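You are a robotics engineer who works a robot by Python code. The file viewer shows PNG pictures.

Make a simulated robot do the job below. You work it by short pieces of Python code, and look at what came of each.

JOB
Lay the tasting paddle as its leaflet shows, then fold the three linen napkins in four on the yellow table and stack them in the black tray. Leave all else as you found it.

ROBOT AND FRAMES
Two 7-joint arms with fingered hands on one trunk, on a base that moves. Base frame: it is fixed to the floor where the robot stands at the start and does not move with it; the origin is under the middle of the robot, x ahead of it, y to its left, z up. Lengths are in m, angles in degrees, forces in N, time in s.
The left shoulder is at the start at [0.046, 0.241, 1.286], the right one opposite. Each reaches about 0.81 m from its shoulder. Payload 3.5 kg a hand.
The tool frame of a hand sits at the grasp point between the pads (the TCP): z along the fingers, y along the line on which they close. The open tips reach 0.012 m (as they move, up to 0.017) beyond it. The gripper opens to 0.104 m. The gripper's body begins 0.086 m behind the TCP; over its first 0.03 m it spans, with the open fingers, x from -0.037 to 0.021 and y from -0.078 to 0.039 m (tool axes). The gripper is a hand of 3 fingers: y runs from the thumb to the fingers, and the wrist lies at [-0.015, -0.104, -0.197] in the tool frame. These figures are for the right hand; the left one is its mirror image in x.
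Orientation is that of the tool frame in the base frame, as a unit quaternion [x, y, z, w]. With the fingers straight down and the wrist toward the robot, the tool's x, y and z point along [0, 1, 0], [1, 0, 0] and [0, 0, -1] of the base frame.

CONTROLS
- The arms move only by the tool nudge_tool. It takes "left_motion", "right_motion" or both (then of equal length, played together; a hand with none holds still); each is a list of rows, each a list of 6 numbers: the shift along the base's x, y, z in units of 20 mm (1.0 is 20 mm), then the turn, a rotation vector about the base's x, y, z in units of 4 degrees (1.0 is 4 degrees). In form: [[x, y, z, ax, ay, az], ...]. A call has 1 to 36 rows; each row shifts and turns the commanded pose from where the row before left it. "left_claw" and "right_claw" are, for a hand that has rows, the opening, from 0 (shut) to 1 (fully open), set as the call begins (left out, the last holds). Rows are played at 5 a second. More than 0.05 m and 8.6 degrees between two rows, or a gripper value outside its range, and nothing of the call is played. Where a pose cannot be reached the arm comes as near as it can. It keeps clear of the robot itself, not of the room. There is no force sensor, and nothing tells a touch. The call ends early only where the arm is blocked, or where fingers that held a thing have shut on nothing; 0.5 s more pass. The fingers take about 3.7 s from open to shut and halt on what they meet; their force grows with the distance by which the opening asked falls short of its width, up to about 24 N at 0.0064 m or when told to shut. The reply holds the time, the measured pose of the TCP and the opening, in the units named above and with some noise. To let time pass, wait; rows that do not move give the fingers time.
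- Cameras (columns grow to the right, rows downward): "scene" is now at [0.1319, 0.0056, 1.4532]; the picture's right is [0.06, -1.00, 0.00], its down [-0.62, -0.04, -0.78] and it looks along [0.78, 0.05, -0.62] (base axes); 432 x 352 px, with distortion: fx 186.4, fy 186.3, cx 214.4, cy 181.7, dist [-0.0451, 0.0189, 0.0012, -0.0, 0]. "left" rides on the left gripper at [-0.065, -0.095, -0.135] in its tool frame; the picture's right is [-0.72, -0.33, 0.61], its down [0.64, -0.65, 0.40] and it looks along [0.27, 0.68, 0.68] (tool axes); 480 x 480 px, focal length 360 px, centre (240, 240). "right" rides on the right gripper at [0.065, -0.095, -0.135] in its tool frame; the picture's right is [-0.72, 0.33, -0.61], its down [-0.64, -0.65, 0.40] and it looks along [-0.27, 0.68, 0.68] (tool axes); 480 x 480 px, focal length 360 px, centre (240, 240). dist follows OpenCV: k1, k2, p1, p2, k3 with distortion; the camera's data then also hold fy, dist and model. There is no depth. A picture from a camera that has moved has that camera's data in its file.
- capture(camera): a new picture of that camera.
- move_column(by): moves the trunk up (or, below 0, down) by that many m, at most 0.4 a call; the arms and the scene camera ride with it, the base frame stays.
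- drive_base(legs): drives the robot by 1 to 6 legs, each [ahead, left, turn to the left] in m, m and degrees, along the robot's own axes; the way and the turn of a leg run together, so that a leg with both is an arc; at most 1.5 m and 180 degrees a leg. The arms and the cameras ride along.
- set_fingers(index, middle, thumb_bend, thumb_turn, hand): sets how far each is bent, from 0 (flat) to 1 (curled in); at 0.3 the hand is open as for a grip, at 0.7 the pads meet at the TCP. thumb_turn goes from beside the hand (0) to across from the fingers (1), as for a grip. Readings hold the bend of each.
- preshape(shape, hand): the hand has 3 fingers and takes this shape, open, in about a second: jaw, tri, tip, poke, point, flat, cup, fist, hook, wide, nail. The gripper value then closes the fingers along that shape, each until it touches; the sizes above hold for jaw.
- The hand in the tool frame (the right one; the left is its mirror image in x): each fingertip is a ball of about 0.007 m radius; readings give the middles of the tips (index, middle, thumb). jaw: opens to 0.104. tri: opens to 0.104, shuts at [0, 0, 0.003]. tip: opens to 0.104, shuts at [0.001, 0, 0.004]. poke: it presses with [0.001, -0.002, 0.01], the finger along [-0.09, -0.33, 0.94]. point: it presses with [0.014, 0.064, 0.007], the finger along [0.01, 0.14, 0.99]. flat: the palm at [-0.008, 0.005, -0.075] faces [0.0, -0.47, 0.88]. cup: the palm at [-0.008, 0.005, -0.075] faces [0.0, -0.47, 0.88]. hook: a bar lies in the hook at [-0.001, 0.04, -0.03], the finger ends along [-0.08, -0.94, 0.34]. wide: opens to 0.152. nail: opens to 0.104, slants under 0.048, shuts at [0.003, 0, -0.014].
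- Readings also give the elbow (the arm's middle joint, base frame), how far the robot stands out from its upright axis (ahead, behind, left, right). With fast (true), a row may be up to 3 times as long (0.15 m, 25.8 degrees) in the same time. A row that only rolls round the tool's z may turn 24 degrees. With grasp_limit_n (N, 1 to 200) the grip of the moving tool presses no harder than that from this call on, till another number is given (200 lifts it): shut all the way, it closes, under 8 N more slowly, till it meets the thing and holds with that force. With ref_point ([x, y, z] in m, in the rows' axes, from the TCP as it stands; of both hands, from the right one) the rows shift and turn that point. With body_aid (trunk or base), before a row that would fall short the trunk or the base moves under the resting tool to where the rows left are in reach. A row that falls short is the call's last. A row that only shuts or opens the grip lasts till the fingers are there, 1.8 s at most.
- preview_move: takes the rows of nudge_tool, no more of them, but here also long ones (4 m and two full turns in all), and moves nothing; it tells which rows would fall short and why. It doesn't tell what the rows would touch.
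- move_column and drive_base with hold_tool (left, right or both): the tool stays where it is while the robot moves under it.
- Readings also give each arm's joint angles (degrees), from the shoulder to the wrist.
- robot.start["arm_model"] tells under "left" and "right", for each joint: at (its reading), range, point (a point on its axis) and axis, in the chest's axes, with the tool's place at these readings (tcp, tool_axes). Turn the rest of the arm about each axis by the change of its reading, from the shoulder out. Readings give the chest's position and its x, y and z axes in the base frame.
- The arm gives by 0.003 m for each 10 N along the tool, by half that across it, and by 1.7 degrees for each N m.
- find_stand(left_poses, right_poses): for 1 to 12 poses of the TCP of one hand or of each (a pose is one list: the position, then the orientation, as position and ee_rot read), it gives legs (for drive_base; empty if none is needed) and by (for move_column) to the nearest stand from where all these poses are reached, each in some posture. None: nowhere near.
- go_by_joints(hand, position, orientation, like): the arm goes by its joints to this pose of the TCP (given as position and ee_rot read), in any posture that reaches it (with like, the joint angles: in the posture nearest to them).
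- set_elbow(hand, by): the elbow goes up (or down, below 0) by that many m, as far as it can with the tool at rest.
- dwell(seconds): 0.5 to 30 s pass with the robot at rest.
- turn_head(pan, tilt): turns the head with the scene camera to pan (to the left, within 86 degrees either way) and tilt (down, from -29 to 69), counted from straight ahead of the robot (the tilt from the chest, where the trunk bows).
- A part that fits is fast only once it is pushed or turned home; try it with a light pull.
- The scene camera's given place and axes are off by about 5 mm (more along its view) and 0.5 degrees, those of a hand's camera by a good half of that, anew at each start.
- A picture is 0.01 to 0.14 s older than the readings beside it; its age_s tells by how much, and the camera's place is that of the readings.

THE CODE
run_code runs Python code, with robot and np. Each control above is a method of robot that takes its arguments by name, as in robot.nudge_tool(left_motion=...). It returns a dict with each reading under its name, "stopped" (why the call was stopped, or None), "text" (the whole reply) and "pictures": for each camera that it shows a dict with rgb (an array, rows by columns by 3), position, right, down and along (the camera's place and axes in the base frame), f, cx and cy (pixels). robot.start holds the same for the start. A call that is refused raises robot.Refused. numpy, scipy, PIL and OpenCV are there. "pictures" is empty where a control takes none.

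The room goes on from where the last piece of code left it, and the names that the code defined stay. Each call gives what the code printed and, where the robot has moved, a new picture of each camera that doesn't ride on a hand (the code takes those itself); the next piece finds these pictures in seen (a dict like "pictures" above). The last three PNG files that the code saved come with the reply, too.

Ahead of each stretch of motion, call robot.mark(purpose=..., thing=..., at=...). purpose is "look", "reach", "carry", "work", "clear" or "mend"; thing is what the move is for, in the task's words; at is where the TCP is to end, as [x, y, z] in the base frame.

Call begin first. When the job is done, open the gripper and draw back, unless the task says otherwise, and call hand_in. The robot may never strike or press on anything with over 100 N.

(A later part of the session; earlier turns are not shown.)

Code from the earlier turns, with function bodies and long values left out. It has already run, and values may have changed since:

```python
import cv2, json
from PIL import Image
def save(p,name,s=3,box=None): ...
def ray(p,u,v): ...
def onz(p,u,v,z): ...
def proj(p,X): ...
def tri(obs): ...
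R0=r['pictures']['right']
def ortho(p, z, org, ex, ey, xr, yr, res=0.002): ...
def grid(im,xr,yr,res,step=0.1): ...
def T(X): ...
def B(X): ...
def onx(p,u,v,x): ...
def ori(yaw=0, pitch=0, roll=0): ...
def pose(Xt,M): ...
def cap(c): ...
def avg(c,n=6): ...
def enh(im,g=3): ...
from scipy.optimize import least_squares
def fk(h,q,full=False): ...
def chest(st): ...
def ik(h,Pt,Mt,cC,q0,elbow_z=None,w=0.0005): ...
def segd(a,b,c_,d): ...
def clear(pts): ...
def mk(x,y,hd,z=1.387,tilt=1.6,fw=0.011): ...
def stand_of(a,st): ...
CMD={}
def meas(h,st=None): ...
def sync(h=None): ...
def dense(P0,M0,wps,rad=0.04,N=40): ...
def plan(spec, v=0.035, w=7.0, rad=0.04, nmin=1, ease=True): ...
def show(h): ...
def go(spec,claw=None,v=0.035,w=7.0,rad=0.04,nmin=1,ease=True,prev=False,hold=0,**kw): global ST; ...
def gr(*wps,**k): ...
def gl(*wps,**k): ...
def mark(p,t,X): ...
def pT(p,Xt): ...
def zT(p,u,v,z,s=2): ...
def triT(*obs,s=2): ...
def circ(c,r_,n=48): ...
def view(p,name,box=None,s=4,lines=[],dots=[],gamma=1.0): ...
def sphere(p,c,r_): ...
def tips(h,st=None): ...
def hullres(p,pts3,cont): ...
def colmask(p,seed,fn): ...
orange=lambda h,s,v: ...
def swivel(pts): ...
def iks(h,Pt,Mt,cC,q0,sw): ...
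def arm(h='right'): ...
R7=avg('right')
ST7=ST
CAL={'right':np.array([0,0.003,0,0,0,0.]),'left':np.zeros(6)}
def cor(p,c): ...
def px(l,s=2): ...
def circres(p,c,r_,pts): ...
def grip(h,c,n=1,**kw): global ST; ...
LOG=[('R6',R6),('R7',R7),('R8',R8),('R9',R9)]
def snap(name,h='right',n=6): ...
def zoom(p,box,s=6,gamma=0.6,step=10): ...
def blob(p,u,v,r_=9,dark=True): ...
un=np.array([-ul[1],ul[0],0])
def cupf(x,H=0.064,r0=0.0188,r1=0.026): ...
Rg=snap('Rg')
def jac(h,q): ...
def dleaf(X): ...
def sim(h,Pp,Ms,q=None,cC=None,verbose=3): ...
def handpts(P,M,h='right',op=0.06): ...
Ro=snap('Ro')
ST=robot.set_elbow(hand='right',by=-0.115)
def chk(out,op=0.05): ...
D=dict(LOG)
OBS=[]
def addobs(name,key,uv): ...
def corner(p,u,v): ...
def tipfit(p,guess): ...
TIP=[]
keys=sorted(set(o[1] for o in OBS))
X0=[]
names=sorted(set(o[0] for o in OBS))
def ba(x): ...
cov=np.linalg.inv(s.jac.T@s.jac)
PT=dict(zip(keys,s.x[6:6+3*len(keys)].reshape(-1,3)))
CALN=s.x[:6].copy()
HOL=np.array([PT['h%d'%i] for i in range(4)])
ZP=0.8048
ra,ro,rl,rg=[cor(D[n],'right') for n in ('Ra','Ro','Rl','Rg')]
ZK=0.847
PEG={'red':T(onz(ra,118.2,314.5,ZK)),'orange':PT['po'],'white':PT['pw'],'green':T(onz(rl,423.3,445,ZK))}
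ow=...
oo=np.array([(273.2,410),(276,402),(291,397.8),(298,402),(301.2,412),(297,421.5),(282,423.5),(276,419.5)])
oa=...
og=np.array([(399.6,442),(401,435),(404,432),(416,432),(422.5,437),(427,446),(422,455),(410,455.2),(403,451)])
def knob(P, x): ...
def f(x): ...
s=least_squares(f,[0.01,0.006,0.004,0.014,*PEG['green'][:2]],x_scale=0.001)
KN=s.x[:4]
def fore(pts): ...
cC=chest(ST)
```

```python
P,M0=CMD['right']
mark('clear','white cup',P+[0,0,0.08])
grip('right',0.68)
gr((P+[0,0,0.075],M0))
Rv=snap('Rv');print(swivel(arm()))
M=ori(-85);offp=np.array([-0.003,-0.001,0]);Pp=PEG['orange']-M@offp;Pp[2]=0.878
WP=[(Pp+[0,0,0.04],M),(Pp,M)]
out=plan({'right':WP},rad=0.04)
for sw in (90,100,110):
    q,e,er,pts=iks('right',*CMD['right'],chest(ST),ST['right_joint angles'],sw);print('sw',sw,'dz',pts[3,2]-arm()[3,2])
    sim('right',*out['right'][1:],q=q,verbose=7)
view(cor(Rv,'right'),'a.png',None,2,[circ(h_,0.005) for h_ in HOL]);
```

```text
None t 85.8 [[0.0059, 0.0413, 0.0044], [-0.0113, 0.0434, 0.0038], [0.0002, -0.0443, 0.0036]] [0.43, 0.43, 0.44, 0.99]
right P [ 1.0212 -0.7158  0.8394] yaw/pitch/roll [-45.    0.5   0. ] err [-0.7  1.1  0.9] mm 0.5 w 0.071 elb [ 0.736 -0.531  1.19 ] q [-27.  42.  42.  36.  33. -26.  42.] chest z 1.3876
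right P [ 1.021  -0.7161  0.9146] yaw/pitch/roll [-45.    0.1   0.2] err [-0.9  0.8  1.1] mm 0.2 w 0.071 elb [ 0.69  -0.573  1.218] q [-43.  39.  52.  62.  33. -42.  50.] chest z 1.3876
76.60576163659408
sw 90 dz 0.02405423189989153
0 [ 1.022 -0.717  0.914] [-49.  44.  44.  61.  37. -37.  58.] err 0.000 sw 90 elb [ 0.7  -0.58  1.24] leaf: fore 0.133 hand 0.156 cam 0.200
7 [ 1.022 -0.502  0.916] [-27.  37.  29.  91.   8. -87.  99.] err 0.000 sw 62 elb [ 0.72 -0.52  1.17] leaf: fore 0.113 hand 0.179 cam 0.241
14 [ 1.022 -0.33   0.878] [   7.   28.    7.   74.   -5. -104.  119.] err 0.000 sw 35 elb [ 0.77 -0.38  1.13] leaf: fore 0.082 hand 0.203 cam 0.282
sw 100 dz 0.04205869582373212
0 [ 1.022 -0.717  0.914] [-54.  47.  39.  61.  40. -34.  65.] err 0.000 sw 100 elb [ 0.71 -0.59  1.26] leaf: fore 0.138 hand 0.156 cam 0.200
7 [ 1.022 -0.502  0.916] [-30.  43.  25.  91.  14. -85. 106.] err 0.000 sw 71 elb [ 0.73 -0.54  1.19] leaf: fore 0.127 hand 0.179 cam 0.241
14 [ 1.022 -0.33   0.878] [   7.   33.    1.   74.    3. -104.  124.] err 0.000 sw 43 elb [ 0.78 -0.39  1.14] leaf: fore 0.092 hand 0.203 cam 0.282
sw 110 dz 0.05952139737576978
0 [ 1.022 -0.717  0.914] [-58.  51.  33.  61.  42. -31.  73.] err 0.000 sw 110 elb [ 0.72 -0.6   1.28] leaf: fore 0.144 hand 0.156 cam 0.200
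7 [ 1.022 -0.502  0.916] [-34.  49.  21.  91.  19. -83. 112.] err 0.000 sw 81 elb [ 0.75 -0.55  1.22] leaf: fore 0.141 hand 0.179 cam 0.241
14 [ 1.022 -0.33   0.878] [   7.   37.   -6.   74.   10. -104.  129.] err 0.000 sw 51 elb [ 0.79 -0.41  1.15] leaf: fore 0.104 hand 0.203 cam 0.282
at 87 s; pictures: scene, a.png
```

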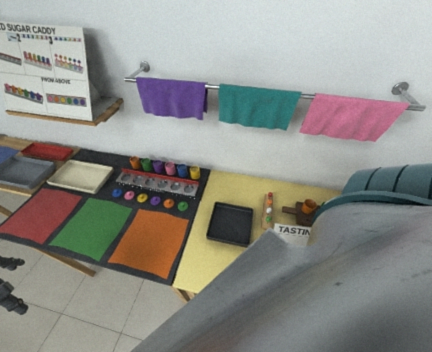

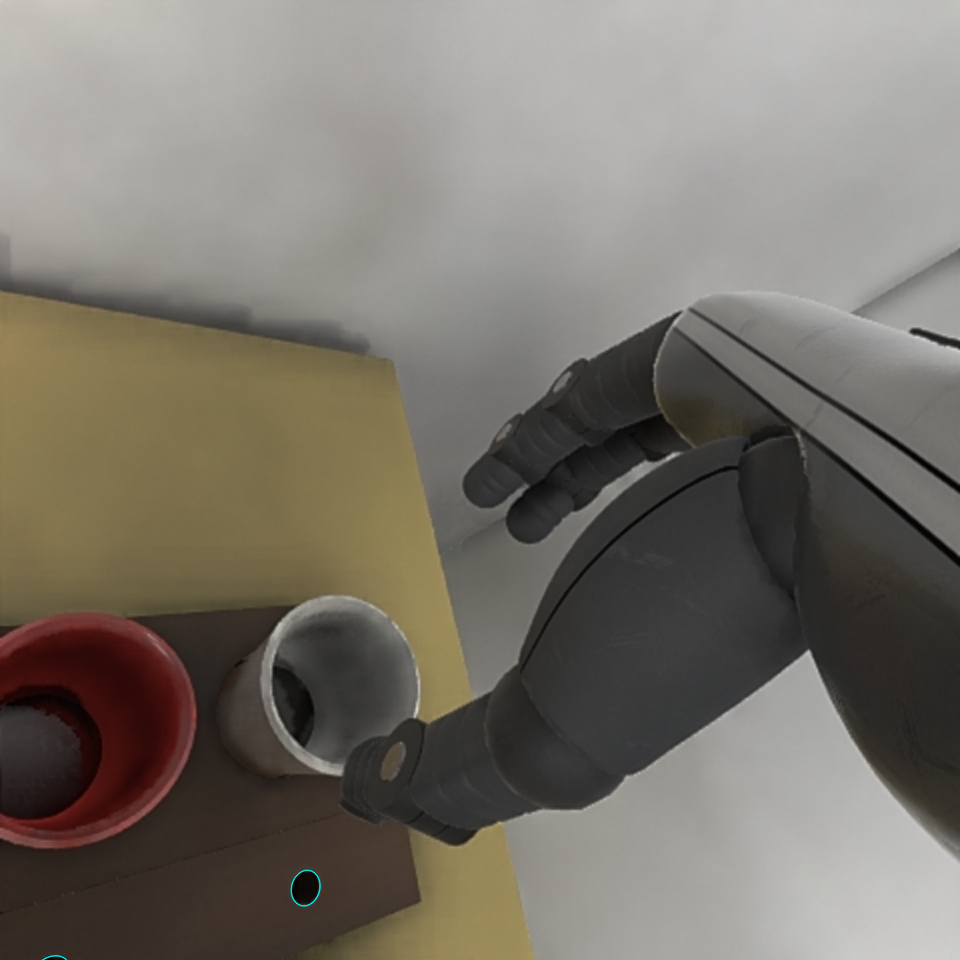

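```python
mark('reach','orange peg',(Pp[0],Pp[1],0.842))
Pa=Pp+[0,0,0.05]
out=plan({'right':[(Pa,M)]});sim('right',*out['right'][1:],verbose=4)
gr((Pa,M),claw=0.42)
Rw=snap('Rw');print(swivel(arm()),fore(arm()))
def elbow_to(sw,h='right'):
    global ST
    q,e,er,pts=iks(h,*meas(h),chest(ST),ST[h+'_joint angles'],sw);dz=pts[3,2]-arm(h)[3,2];print('dz',dz)
    ST=robot.set_elbow(hand=h,by=float(dz));show(h);print('swivel',swivel(arm(h)))
elbow_to(85)
Rx=snap('Rx');rx=cor(Rx,'right')
view(rx,'a.png',None,2,[knob(v_,KN)[:48] for v_ in PEG.values()]+[circ(h_,0.005) for h_ in HOL]);
```

```text
0 [ 1.022 -0.717  0.914] [-43.  39.  52.  61.  33. -41.  49.] err 0.000 sw 77 elb [ 0.69 -0.57  1.22] leaf: fore 0.124 hand 0.156 cam 0.200
4 [ 1.022 -0.601  0.918] [-34.  32.  46.  85.  11. -68.  75.] err 0.000 sw 62 elb [ 0.68 -0.54  1.18] leaf: fore 0.112 hand 0.168 cam 0.223
8 [ 1.022 -0.469  0.923] [-16.  29.  32.  93.  -3. -94.  93.] err 0.000 sw 45 elb [ 0.71 -0.48  1.14] leaf: fore 0.096 hand 0.184 cam 0.248
12 [ 1.022 -0.342  0.928] [   5.   24.   18.   86.  -14. -111.  107.] err 0.000 sw 26 elb [ 0.75 -0.38  1.12] leaf: fore 0.084 hand 0.202 cam 0.278
13 [ 1.022 -0.33   0.928] [   7.   23.   17.   85.  -15. -112.  108.] err 0.000 sw 25 elb [ 0.76 -0.37  1.12] leaf: fore 0.084 hand 0.204 cam 0.283
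right P [ 1.0203 -0.329   0.9275] yaw/pitch/roll [-84.9   0.1  -0. ] err [-1.3  1.1 -0.5] mm 0.2 w 0.0437 elb [ 0.755 -0.368  1.117] q [   7.   23.   17.   85.  -15. -112.  108.] chest z 1.3879
24.579507540247818 0.08394635277026052
dz 0.012051961762173935
right P [ 1.0206 -0.3295  0.9276] yaw/pitch/roll [-84.8   0.1   0.1] err [-0.9  0.6 -0.4] mm 0.3 w 0.0437 elb [ 0.765 -0.384  1.125] q [   6.   27.   12.   84.   -9. -113.  113.] chest z 1.3886
swivel 31.030717280407238
at 91 s; pictures: scene, a.png
```

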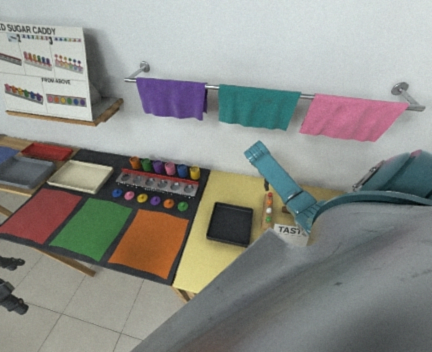

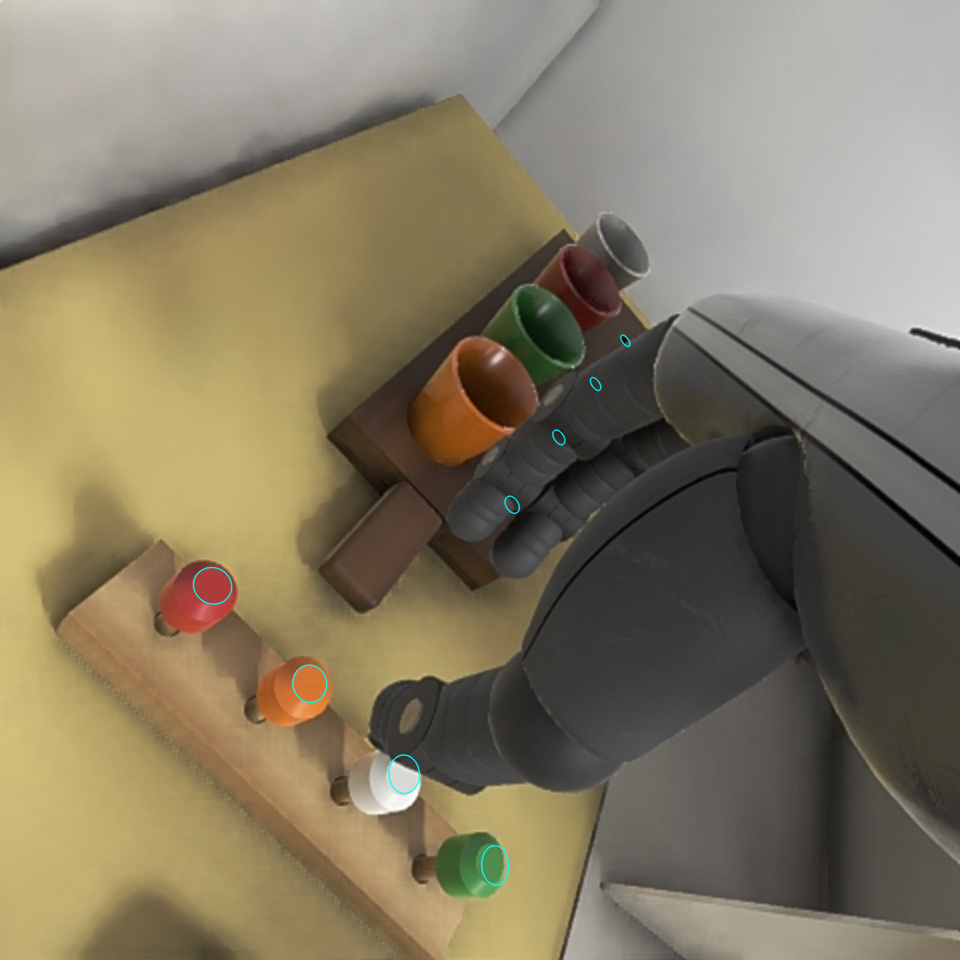

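```python
Pp[2]=0.882
out=plan({'right':[(Pp,M)]},v=0.02);q=sim('right',*out['right'][1:],verbose=4)
gr((Pp,M),v=0.02)
elbow_to(90)
print(fore(arm()))
Ry=snap('Ry');ry=cor(Ry,'right')
view(ry,'a.png',(70,240,290,460),5,[knob(v_,KN)[:48] for v_ in PEG.values()]+[sphere(ry,t,0.0065) for t in tips('right')]);
```

```text
0 [ 1.022 -0.33   0.928] [   6.   27.   12.   84.   -8. -113.  113.] err 0.000 sw 31 elb [ 0.77 -0.38  1.13] leaf: fore 0.091 hand 0.204 cam 0.283
4 [ 1.022 -0.33   0.882] [   8.   25.   11.   75.   -9. -104.  116.] err 0.000 sw 30 elb [ 0.76 -0.37  1.12] leaf: fore 0.079 hand 0.203 cam 0.282
right P [ 1.0206 -0.3291  0.8817] yaw/pitch/roll [-84.8   0.1  -0. ] err [-1.   1.  -0.3] mm 0.2 w 0.0437 elb [ 0.76  -0.371  1.121] q [   8.   25.   11.   75.  -10. -104.  116.] chest z 1.3885
dz 0.10228207789481902
right P [ 1.0207 -0.3289  0.8815] yaw/pitch/roll [-84.9   0.2   0.2] err [-0.8  1.2 -0.5] mm 0.3 w 0.0437 elb [ 0.857 -0.423  1.219] q [ 20.  56. -46.  75.  42. -94. 150.] chest z 1.3879
swivel 87.47434090239594
0.16670432835836485
at 94 s; pictures: scene, a.png
```

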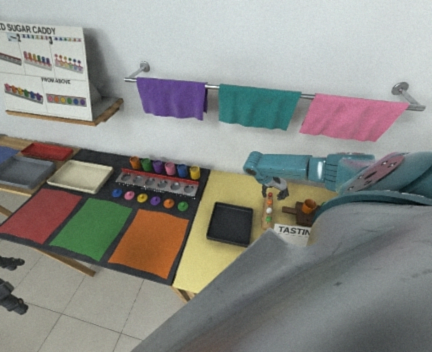

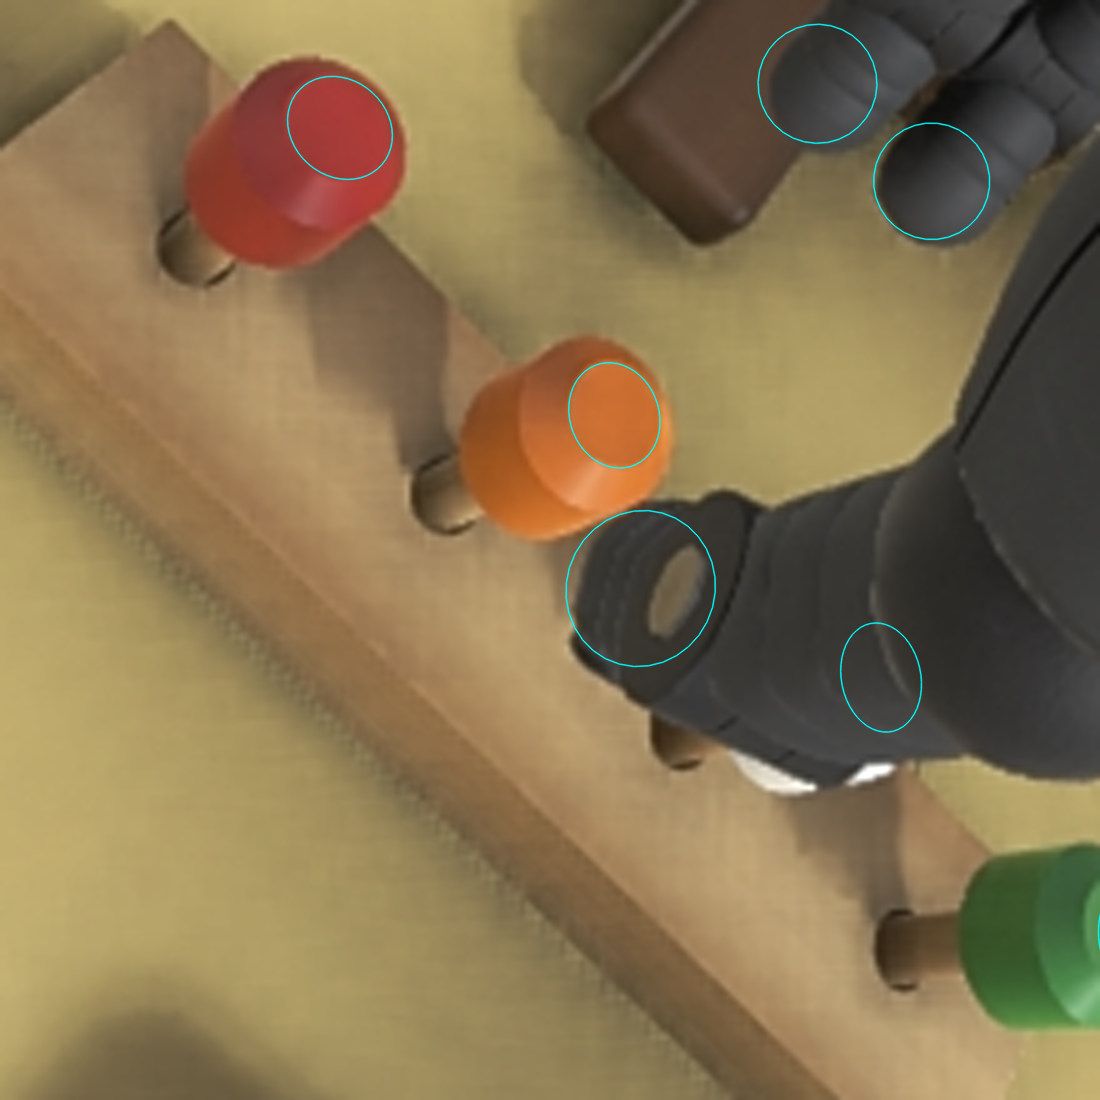

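```python
CMD['right']=(CMD['right'][0]+np.array([-0.0007,0.001,0.0]),CMD['right'][1])
offp=np.array([-0.0025,0.0,0])
Pk=PEG['orange']-M@offp;Pk[2]=0.8405
gr((Pk+[0,0,0.025],M),(Pk,M),v=0.015,rad=0.01)
Rz=snap('Rz',n=3)
grip('right',0,grasp_limit_n=8)
R1=snap('R1')
Image.fromarray(np.hstack([view(cor(p_,'right'),None,(130,240,290,400),4) for p_ in (Rz,R1)])).save('a.png')
```

```text
right P [ 1.0213 -0.3296  0.8403] yaw/pitch/roll [-84.8   0.1  -0. ] err [ 0.4 -0.4 -0.2] mm 0.2 w 0.0437 elb [ 0.847 -0.401  1.197] q [ 21.  50. -47.  64.  38. -88. 147.] chest z 1.3879
None t 97.2 [[0.0058, 0.0075, 0.0047], [-0.0116, 0.0119, 0.004], [-0.0006, -0.0177, 0.0029]] [0.67, 0.66, 0.63, 1.0]
right P [ 1.0216 -0.3296  0.8408] yaw/pitch/roll [-84.8   0.1   0.1] err [ 0.6 -0.4  0.3] mm 0.3 w 0.0097 elb [ 0.848 -0.402  1.197] q [ 21.  50. -47.  64.  38. -88. 147.] chest z 1.3879
at 97 s; pictures: scene, a.png
```

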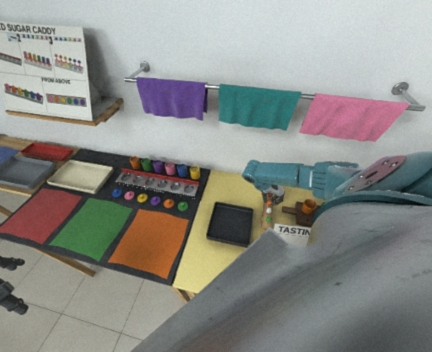

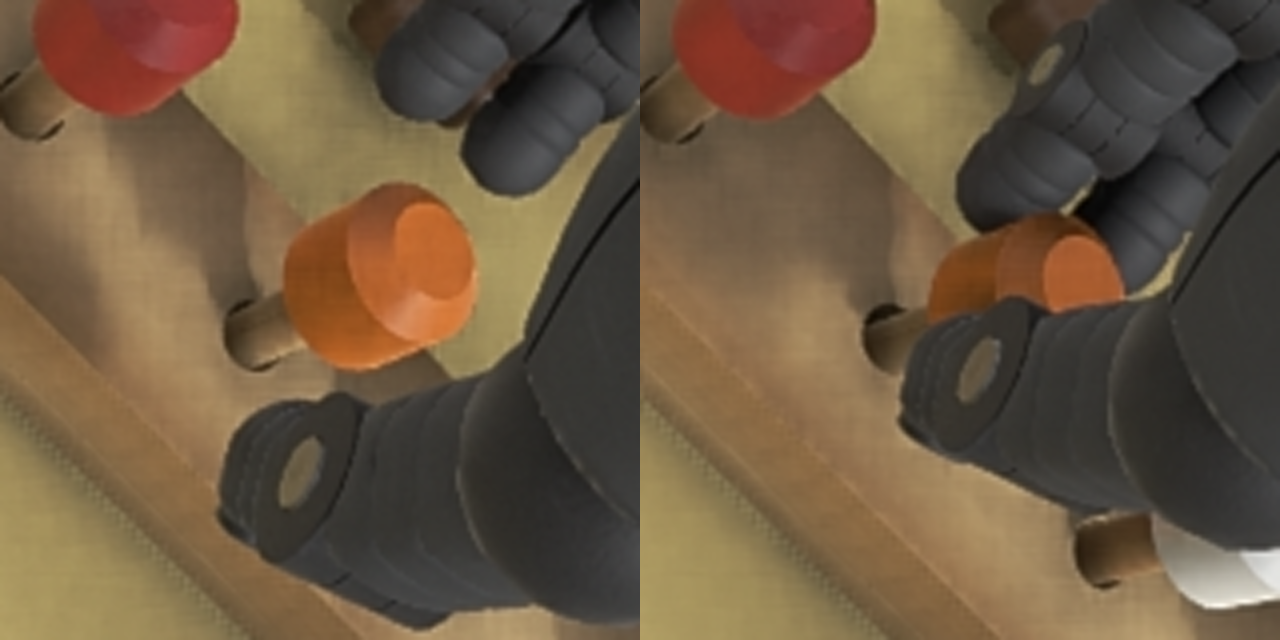

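```python
P,M=CMD['right'];Ph=HOL[0]-M@np.array([-0.004,0,0]);Ph[2]=0.885
mark('carry','orange peg',(Ph[0],Ph[1],0.843))
gr((P+[0,0,0.025],M),v=0.008,ease=False)
R2=snap('R2');print(ST['right_fingertips'])
WP=[(P+[0,0,0.06],M),((1.0,-0.43,0.905),M),(Ph,M)]
out=plan({'right':WP},v=0.03,rad=0.03);sim('right',*out['right'][1:],verbose=3)
Image.fromarray(np.hstack([view(cor(p_,'right'),None,(130,240,290,400),4) for p_ in (R1,R2)])).save('a.png')
```

```text
right P [ 1.0208 -0.3292  0.8656] yaw/pitch/roll [-84.8   0.1  -0. ] err [-0.1  0.   0.1] mm 0.2 w 0.0092 elb [ 0.852 -0.416  1.209] q [ 20.  54. -45.  71.  40. -92. 149.] chest z 1.3879
[[0.0069, 0.0079, 0.0052], [-0.0115, 0.011, 0.0045], [-0.0006, -0.0177, 0.0029]]
0 [ 1.021 -0.329  0.866] [ 20.  54. -45.  71.  40. -92. 149.] err 0.000 sw 86 elb [ 0.85 -0.42  1.21] leaf: fore 0.156 hand 0.203 cam 0.283
3 [ 1.013 -0.367  0.902] [ 12.  65. -42.  84.  46. -93. 152.] err 0.000 sw 95 elb [ 0.86 -0.46  1.25] leaf: fore 0.180 hand 0.190 cam 0.266
6 [ 0.995 -0.444  0.9  ] [ -2.  76. -41.  89.  52. -80. 156.] err 0.000 sw 116 elb [ 0.85 -0.5   1.29] leaf: fore 0.175 hand 0.173 cam 0.247
9 [ 0.977 -0.499  0.885] [-11.  81. -44.  89.  53. -68. 159.] err 0.000 sw 132 elb [ 0.85 -0.51  1.32] leaf: fore 0.155 hand 0.153 cam 0.230
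at 99 s; pictures: scene, a.png
```

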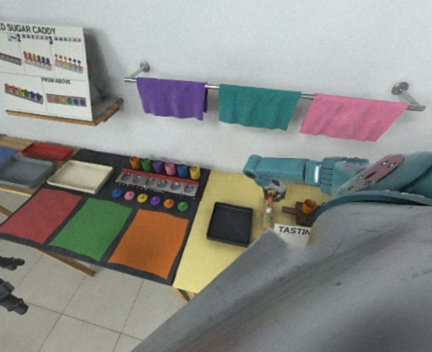

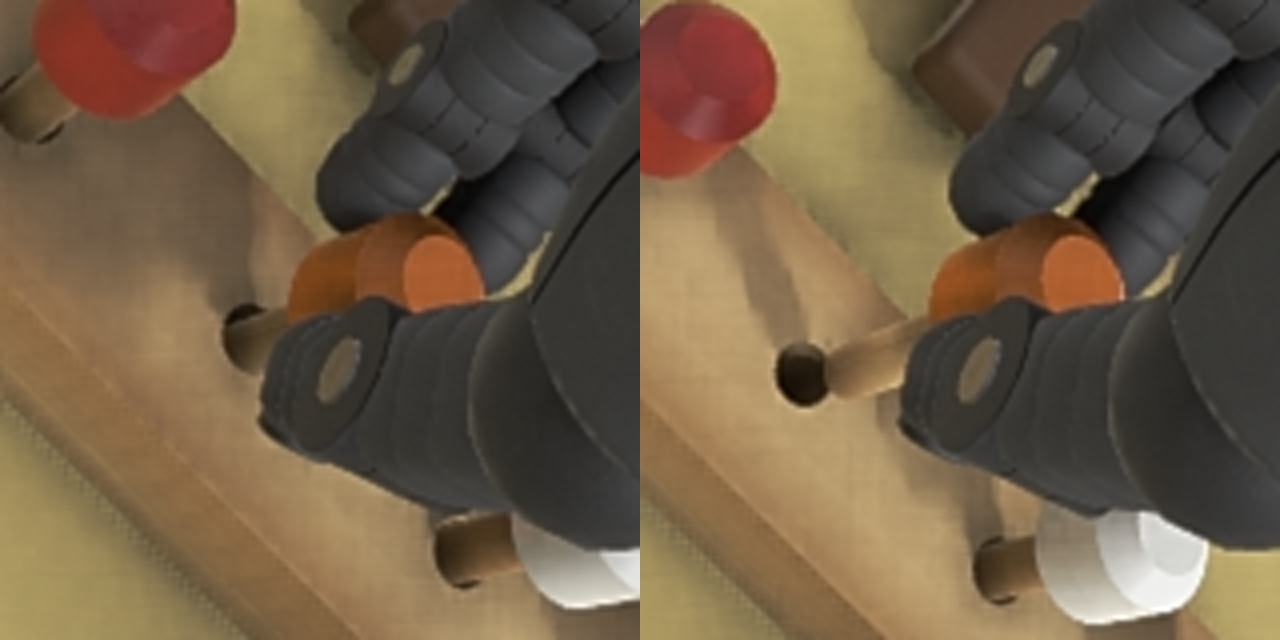

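```python
gr(*WP,v=0.03,rad=0.03)
Q1=snap('Q1');print(ST['right_fingertips'],fore(arm()))
def intool(p,u,v,zt):
    pc=cor(p,'right');P_,M_=meas('right',p['st']);o,d=ray(pc,u,v);o=M_.T@(T(o)-P_);d=M_.T@T(d);return o+d*(zt-o[2])/d[2]
Image.fromarray(np.hstack([zoom(p_,(150,305,215,365),10,0.7) for p_ in (R2,Q1)])).save('a.png')
h_=blob(R2,170.5,333.5,11);print(h_,T(onz(cor(R2,'right'),*h_[0],0.805)))
```

```text
right P [ 0.9764 -0.4989  0.8842] yaw/pitch/roll [-84.8   0.1   0.1] err [-0.1  0.1 -0.8] mm 0.3 w 0.0092 elb [ 0.853 -0.514  1.316] q [ -9.  81. -46.  89.  53. -68. 160.] chest z 1.388
[[0.0069, 0.0079, 0.0052], [-0.0115, 0.011, 0.0045], [-0.0006, -0.0177, 0.0029]] 0.15385695401744945
(array([172.3337, 332.8208]), (15.91667366027832, 19.59139633178711)) [ 1.0177 -0.3302  0.805 ]
at 101 s; pictures: scene, a.png
```

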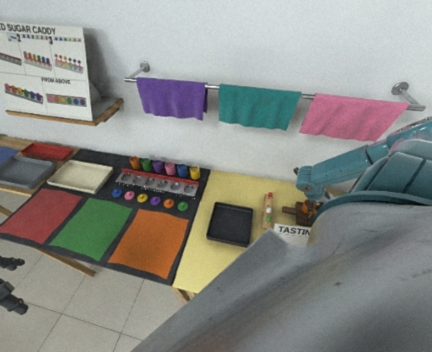

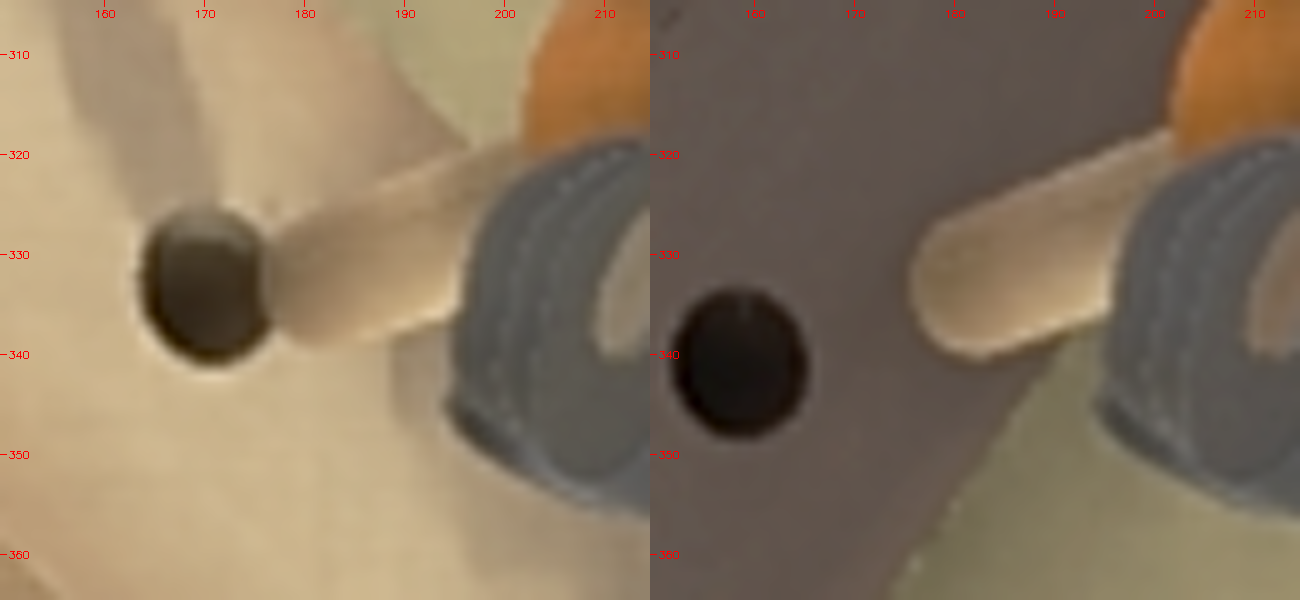

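```python
for zt in (0.047,0.05,0.053,0.056): print(intool(Q1,181.3,333.4,zt))
hh=T(onz(cor(R2,'right'),170.3,333.3,0.805));P_,M_=meas('right',R2['st']);print('holder hole',hh,M_.T@(hh-P_))
P_,M_=meas('right',R1['st']);print('at pick',M_.T@(hh-P_))
print('knob top',intool(R1,130+443/4,240+276/4,-0.0065))
c_,ax=blob(Q1,158.5,341,12);hq=T(onz(cor(Q1,'right'),*c_,ZP));print(c_,hq,HOL[0])
print(triT((cor(R2,'right'),170.3,333.3),(cor(Ro,'right'),264.8,413.3),s=1))
```

```text
[-0.0037 -0.0034  0.047 ]
[-0.0048 -0.0018  0.05  ]
[-0.0059 -0.0003  0.053 ]
[-0.007   0.0013  0.056 ]
holder hole [ 1.0186 -0.329   0.805 ] [-0.0021 -0.0004  0.0606]
at pick [-0.003  -0.0009  0.0358]
knob top [-0.0051 -0.0031 -0.0065]
[158.4709 340.9529] [ 0.9725 -0.4993  0.8048] [ 0.9726 -0.4994  0.8047]
(array([ 1.0186, -0.3292,  0.8051]), [0.0001, 0.0001])
at 101 s; pictures: none, as the robot has not moved
```

```python
tip=intool(Q1,181.3,333.4,0.05)
def hover(H,tip,gap):
    M=CMD['right'][1];Mm=meas('right')[1];return H+[0,0,gap]-Mm@tip
Pn=hover(hq,tip,0.002)
gr((Pn+[0,0,0.012],M),(Pn,M),v=0.01,rad=0.005)
Q2=snap('Q2');q2=cor(Q2,'right');P_,M_=meas('right')
im=np.hstack([view(q2,None,(155,305,215,365),10,L_,gamma=0.6) for L_ in ([],[circ(P_+M_@tip,0.004),circ(hq,0.005)])]);Image.fromarray(im).save('a.png');print(P_+M_@tip-hq)
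```

```text
right P [ 0.9771 -0.5004  0.8565] yaw/pitch/roll [-84.8   0.1  -0. ] err [-0.3  0.2 -0.3] mm 0.2 w 0.0097 elb [ 0.845 -0.51   1.286] q [ -7.  75. -46.  82.  50. -68. 157.] chest z 1.388
[-0.0004  0.0002  0.0017]
at 102 s; pictures: scene, a.png
```

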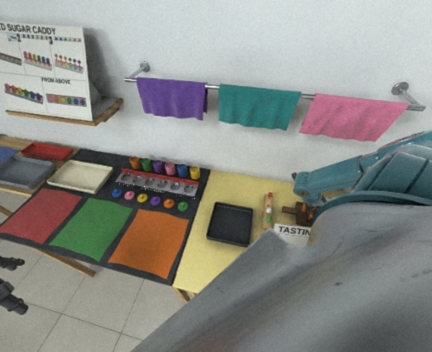

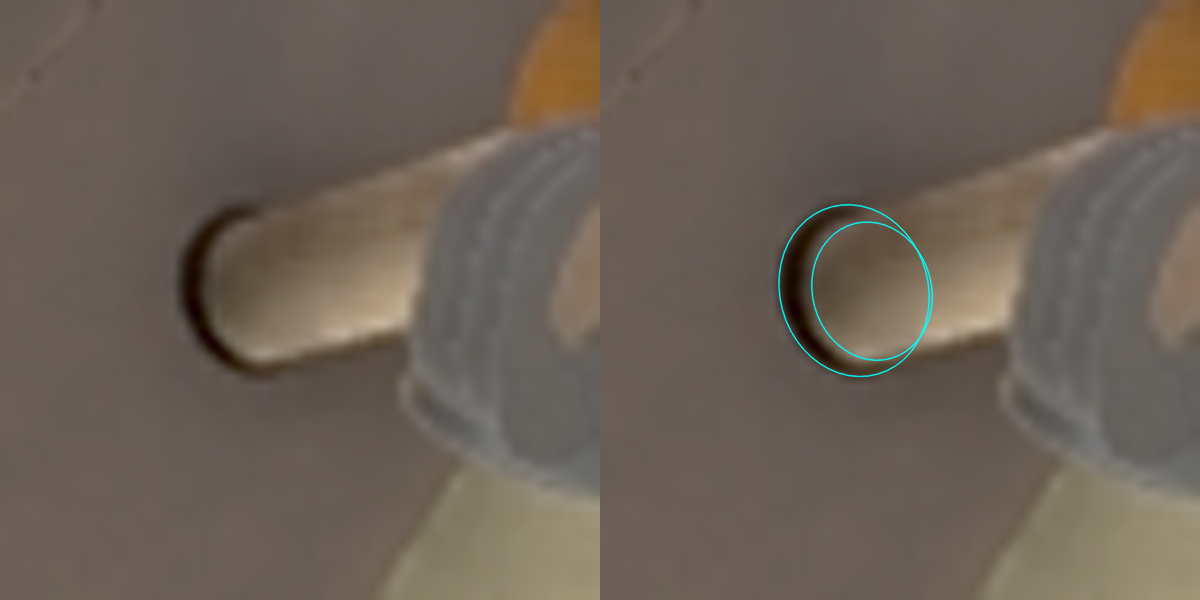

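```python
P,M=CMD['right'];P=P+[0.0005,0,0]
gr((P+[0,0,-0.008],M),v=0.003,ease=False)
Q3=snap('Q3');print(ST['right_fingertips'])
Image.fromarray(np.hstack([view(cor(p_,'right'),None,(150,270,270,370),5,gamma=0.6) for p_ in (Q2,Q3)])).save('a.png')
```

```text
right P [ 0.9773 -0.5005  0.8486] yaw/pitch/roll [-84.8   0.1  -0. ] err [-0.6  0.1 -0.2] mm 0.2 w 0.0097 elb [ 0.842 -0.508  1.278] q [ -7.  73. -46.  81.  49. -67. 156.] chest z 1.388
[[0.0057, 0.0056, 0.0029], [-0.0106, 0.0124, 0.0044], [0.0006, -0.0168, 0.0038]]
at 103 s; pictures: scene, a.png
```

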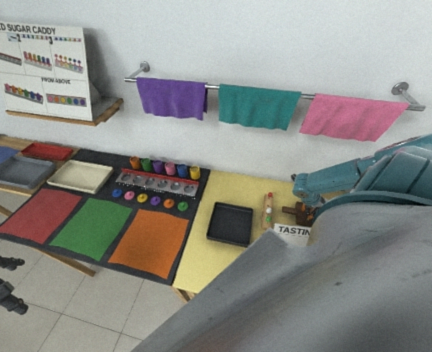

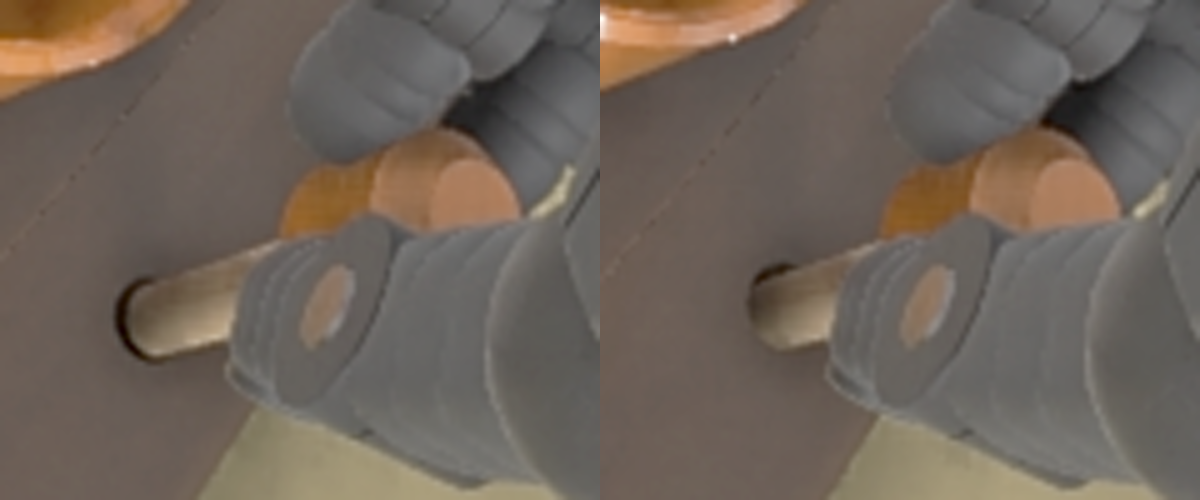

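```python
P,M=CMD['right'];P=P+[0.0004,0,0];P[2]=0.838
gr((P,M),v=0.004,ease=False)
Q4=snap('Q4');print(ST['right_fingertips'])
Image.fromarray(np.hstack([view(cor(p_,'right'),None,(150,270,270,370),5,gamma=0.6) for p_ in (Q3,Q4)])).save('a.png')
```

```text
right P [ 0.9786 -0.5011  0.8392] yaw/pitch/roll [-84.9   0.1   0.1] err [ 0.3 -0.6  1.2] mm 0.2 w 0.01 elb [ 0.84  -0.505  1.268] q [ -6.  71. -46.  78.  48. -67. 155.] chest z 1.388
[[0.006, 0.005, 0.0041], [-0.0106, 0.0124, 0.0044], [0.0006, -0.0168, 0.0038]]
at 104 s; pictures: scene, a.png
```

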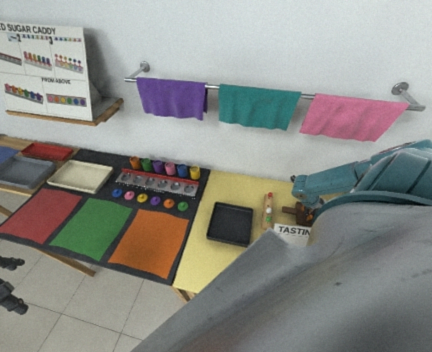

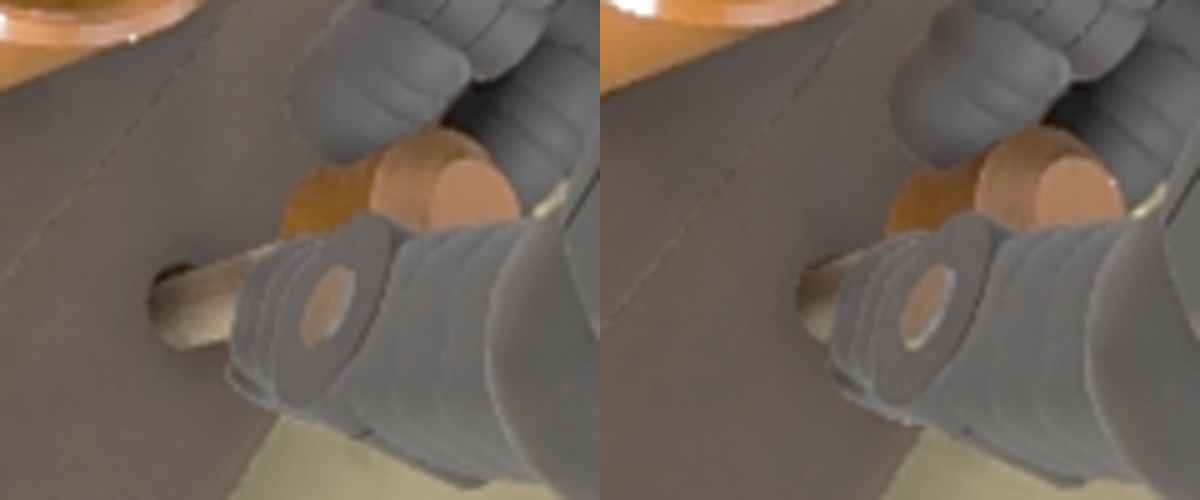

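```python
offp=np.array([-0.004,-0.0015,0])
P,M0=CMD['right'];M=ori(-80);Pk=PEG['green']-M@offp;Pk[2]=0.8405
WP=[(P+[0,0,0.055],M0),(Pk+[0.01,-0.01,0.06],M),(Pk+[0,0,0.035],M)]
out=plan({'right':WP+[(Pk,M)]},v=0.03,rad=0.025);sim('right',*out['right'][1:],verbose=2);chk(out,0.035)
mark('clear','orange peg',P+[0,0,0.055])
grip('right',0.40)
Q5=snap('Q5',n=3);save(Q5,'b.png',2)
mark('reach','green peg',Pk)
gr(*WP,v=0.03,rad=0.025);print(fore(arm()),swivel(arm()))
Q6=snap('Q6');q6=cor(Q6,'right')
view(q6,'a.png',(70,240,290,460),5,[knob(PEG['green'],KN)[:96]]);
```

```text
0 [ 0.978 -0.501  0.838] [ -6.  71. -46.  78.  48. -67. 155.] err 0.000 sw 127 elb [ 0.84 -0.5   1.27] leaf: fore 0.135 hand 0.150 cam 0.239
2 [ 0.978 -0.498  0.881] [ -9.  80. -45.  88.  53. -68. 159.] err 0.000 sw 132 elb [ 0.85 -0.51  1.31] leaf: fore 0.155 hand 0.154 cam 0.231
4 [ 0.967 -0.448  0.895] [ -5.  78. -43.  95.  50. -78. 162.] err 0.000 sw 121 elb [ 0.85 -0.51  1.3 ] leaf: fore 0.147 hand 0.143 cam 0.217
6 [ 0.956 -0.392  0.898] [  1.  72. -43.  98.  46. -88. 162.] err 0.000 sw 107 elb [ 0.85 -0.49  1.27] leaf: fore 0.135 hand 0.129 cam 0.201
8 [ 0.943 -0.338  0.898] [  8.  64. -44.  99.  42. -98. 163.] err 0.000 sw 94 elb [ 0.85 -0.47  1.24] leaf: fore 0.129 hand 0.119 cam 0.197
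10 [ 0.933 -0.324  0.85 ] [ 10.  55. -47.  90.  37. -95. 162.] err 0.000 sw 89 elb [ 0.83 -0.45  1.2 ] leaf: fore 0.096 hand 0.117 cam 0.199
11 [ 0.933 -0.324  0.84 ] [ 10.  54. -48.  87.  36. -94. 161.] err 0.000 sw 88 elb [ 0.83 -0.44  1.2 ] leaf: fore 0.090 hand 0.118 cam 0.201
[(0.65, 0.099), (0.65, 0.1), (0.65, 0.107), (0.63, 0.105), (0.62, 0.098), (0.61, 0.092), (0.59, 0.086), (0.58, 0.08), (0.57, 0.074), (0.56, 0.068), (0.56, 0.07), (0.56, 0.072)]
None t 105.4 [[0.0058, 0.0276, 0.0033], [-0.0108, 0.028, 0.0041], [0.0001, -0.0293, 0.0028]] [0.54, 0.54, 0.55, 1.0]
right P [ 0.9782 -0.5008  0.8378] yaw/pitch/roll [-84.8   0.1  -0. ] err [-0.1 -0.2 -0.2] mm 0.2 w 0.0386 elb [ 0.84  -0.505  1.267] q [ -6.  71. -46.  78.  48. -67. 155.] chest z 1.388
right P [ 0.9334 -0.3237  0.8749] yaw/pitch/roll [-80.4   0.1  -0. ] err [ 0.1 -0.  -0.6] mm 0.4 w 0.0386 elb [ 0.842 -0.454  1.219] q [ 11.  59. -48.  95.  40. -97. 164.] chest z 1.3881
0.11068942352913899 90.28775945425387
at 108 s; pictures: scene, b.png, a.png
```

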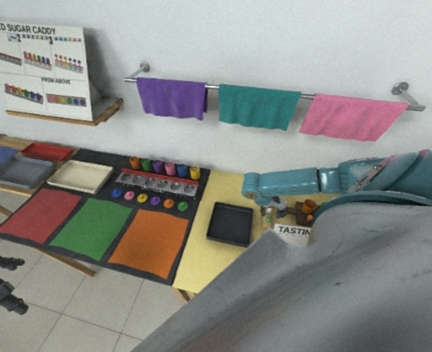

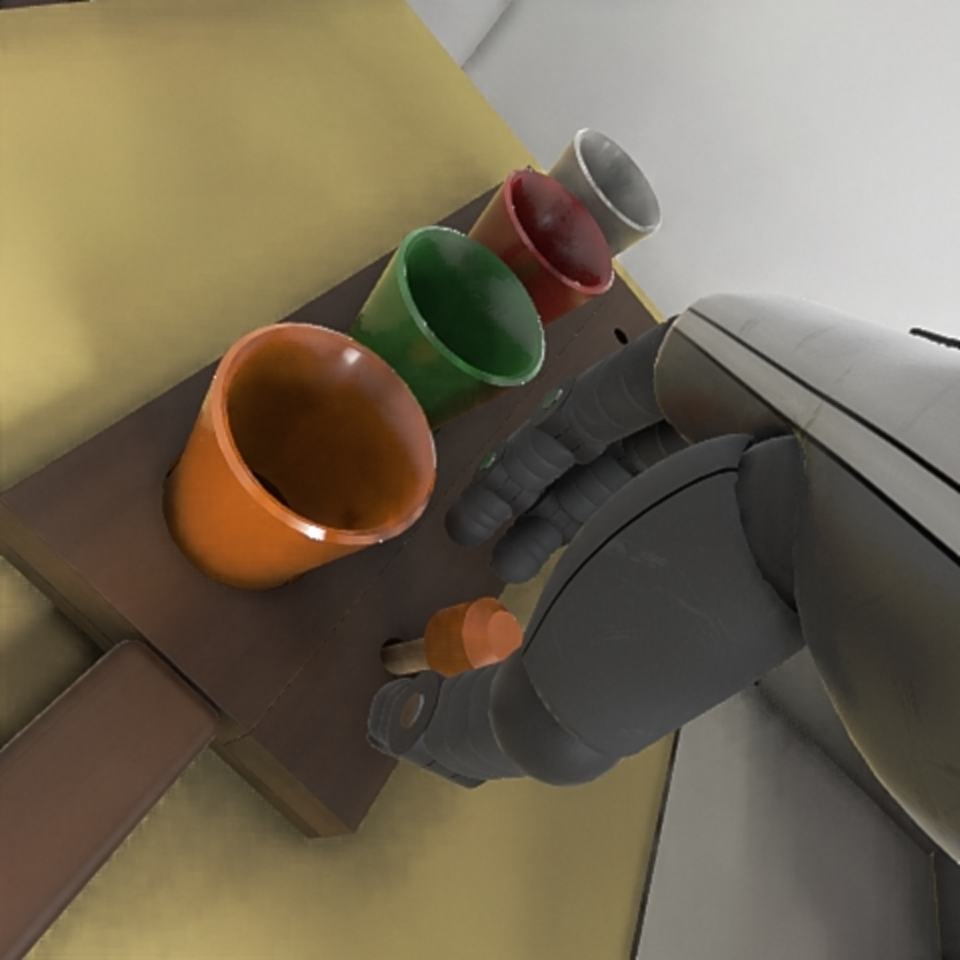

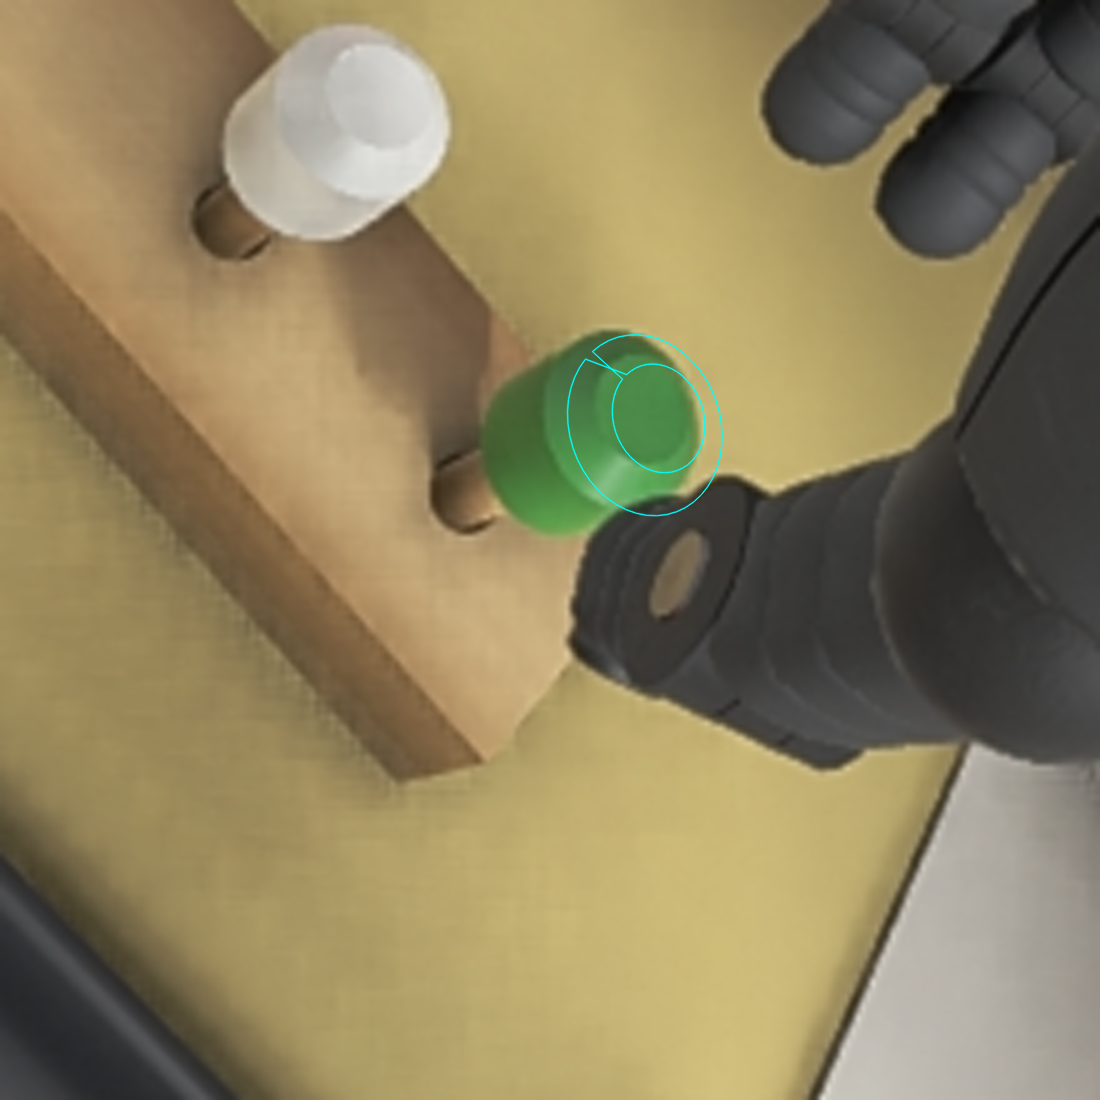

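```python
def zpx(x,y,box=(70,240),s=5): return box[0]+(x+0.5)/s-0.5,box[1]+(y+0.5)/s-0.5
gt=T(onz(q6,*zpx(643,408),0.8462));gh=T(onz(q6,*zpx(466,491),0.805));wt=T(onz(q6,*zpx(378,95),0.8462));wh=T(onz(q6,*zpx(233,222),0.805));print(gt,gh,wt,wh)
def pickpeg(name,X,M,hole,yaw2,via=None):
    Pk=np.array(X)-M@offp;Pk[2]=0.8405
    gr((Pk+[0,0,0.022],M),(Pk,M),v=0.015,rad=0.008)
    grip('right',0,grasp_limit_n=8)
    p1=snap(name+'1',n=3)
    if not 0.005<ST['right_grip_width']<0.022: print('bad grip');return p1,p1
    M2=ori(yaw2);Ph=hole-M2@np.array([-0.0047,-0.002,0]);Ph[2]=0.875
    mark('carry',name+' peg',(Ph[0],Ph[1],0.84))
    WP=[(Pk+[0,0,0.03],M),(Pk+[0,0,0.072],M),(Ph+[0,0,0.04],M2),(Ph,M2)]
    out=plan({'right':WP},v=0.03,rad=0.02);q=sim('right',*out['right'][1:],verbose=4)
    return p1,WP
Q7,WP=pickpeg('green',(gt+gh)/2,M,HOL[1],-80)
view(cor(Q7,'right'),'a.png',(150,270,270,370),5,gamma=0.8);
```

```text
[ 0.9309 -0.3228  0.8462] [ 0.9309 -0.323   0.805 ] [ 0.9749 -0.3258  0.8462] [ 0.9746 -0.326   0.805 ]
right P [ 0.9347 -0.3231  0.8398] yaw/pitch/roll [-80.4   0.1  -0. ] err [-0.4  0.5 -0.7] mm 0.4 w 0.0386 elb [ 0.834 -0.44   1.199] q [ 11.  54. -49.  87.  37. -93. 162.] chest z 1.3881
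None t 111.1 [[0.0055, 0.0093, 0.0043], [-0.0113, 0.0148, 0.0038], [0.0016, -0.0134, 0.0034]] [0.68, 0.64, 0.66, 1.0]
right P [ 0.9348 -0.3233  0.84  ] yaw/pitch/roll [-80.4   0.1  -0. ] err [-0.3  0.4 -0.5] mm 0.4 w 0.0103 elb [ 0.834 -0.44   1.199] q [ 11.  54. -49.  87.  37. -93. 162.] chest z 1.3881
0 [ 0.935 -0.324  0.84 ] [ 11.  54. -49.  87.  37. -93. 161.] err 0.000 sw 89 elb [ 0.83 -0.44  1.2 ] leaf: fore 0.092 hand 0.120 cam 0.203
4 [ 0.941 -0.363  0.913] [  4.  70. -44. 104.  46. -94. 165.] err 0.000 sw 102 elb [ 0.85 -0.49  1.27] leaf: fore 0.132 hand 0.114 cam 0.188
8 [ 0.959 -0.48   0.914] [-11.  87. -47. 101.  51. -69. 165.] err 0.000 sw 136 elb [ 0.86 -0.51  1.35] leaf: fore 0.144 hand 0.134 cam 0.203
12 [ 0.973 -0.572  0.885] [-17.  87. -52.  86.  53. -50. 160.] err 0.000 sw 154 elb [ 0.86 -0.52  1.35] leaf: fore 0.145 hand 0.143 cam 0.218
13 [ 0.973 -0.572  0.875] [-16.  85. -52.  84.  52. -51. 159.] err 0.000 sw 153 elb [ 0.85 -0.52  1.33] leaf: fore 0.142 hand 0.142 cam 0.219
at 111 s; pictures: scene, a.png
```

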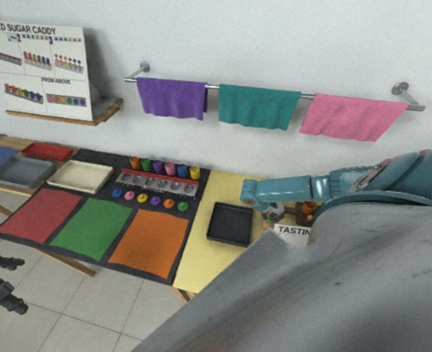

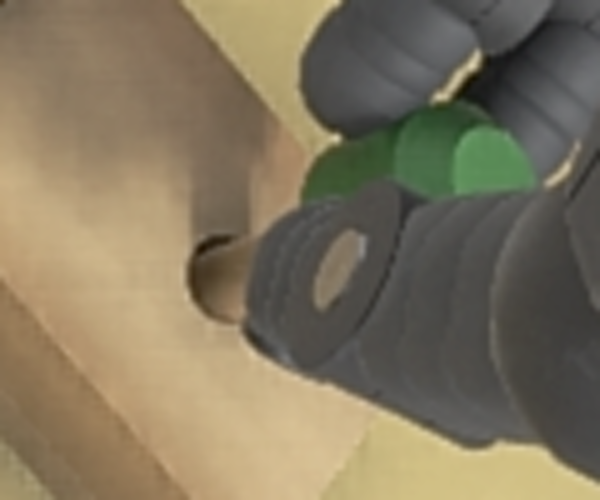

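```python
def gom(segs,claw=None,**kw):
    # segs: list of (spec, plan kwargs); played as one call where it fits
    global ST
    keep=dict(CMD);rows={};poses={}
    for spec,k in segs:
        out=plan(spec,**k)
        for h,o in out.items():
            rows.setdefault(h,[]).extend(o[0].tolist());poses.setdefault(h,[]).extend(zip(o[1][1:],o[2][1:]));CMD[h]=(o[1][-1],o[2][-1])
    CMD.update(keep);n=len(list(rows.values())[0])
    for i in range(0,n,36):
        args={h+'_motion':r_[i:i+36] for h,r_ in rows.items()}
        if claw is not None:
            for h in rows:
                c=claw[h] if isinstance(claw,dict) else claw
                if c is not None: args[h+'_claw']=float(c)
        ST=robot.nudge_tool(**args,**kw)
        for h in rows: CMD[h]=poses[h][min(i+36,n)-1]
        if ST['stopped']:
            print('STOPPED',ST['stopped'])
            for h in rows: show(h);sync(h)
            return ST
    for h in rows: show(h)
    return ST
def carrypeg(WP): return gom([({'right':WP[:1]},dict(v=0.01,ease=False)),({'right':WP[1:]},dict(v=0.03,rad=0.02))])
carrypeg(WP)
Q8=snap('Q8');print(ST['right_fingertips'],fore(arm()))
Image.fromarray(np.hstack([zoom(p_,(150,305,215,365),10,0.7) for p_ in (Q8,)])).save('a.png')
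```

```text
right P [ 0.9732 -0.5721  0.8752] yaw/pitch/roll [-80.4   0.1  -0. ] err [0.1 0.2 0.2] mm 0.4 w 0.0111 elb [ 0.852 -0.52   1.333] q [-17.  84. -51.  84.  52. -51. 159.] chest z 1.3881
[[0.0056, 0.0085, 0.0023], [-0.012, 0.0144, 0.0027], [0.0016, -0.0134, 0.0034]] 0.14312035255841757
at 115 s; pictures: scene, a.png
```

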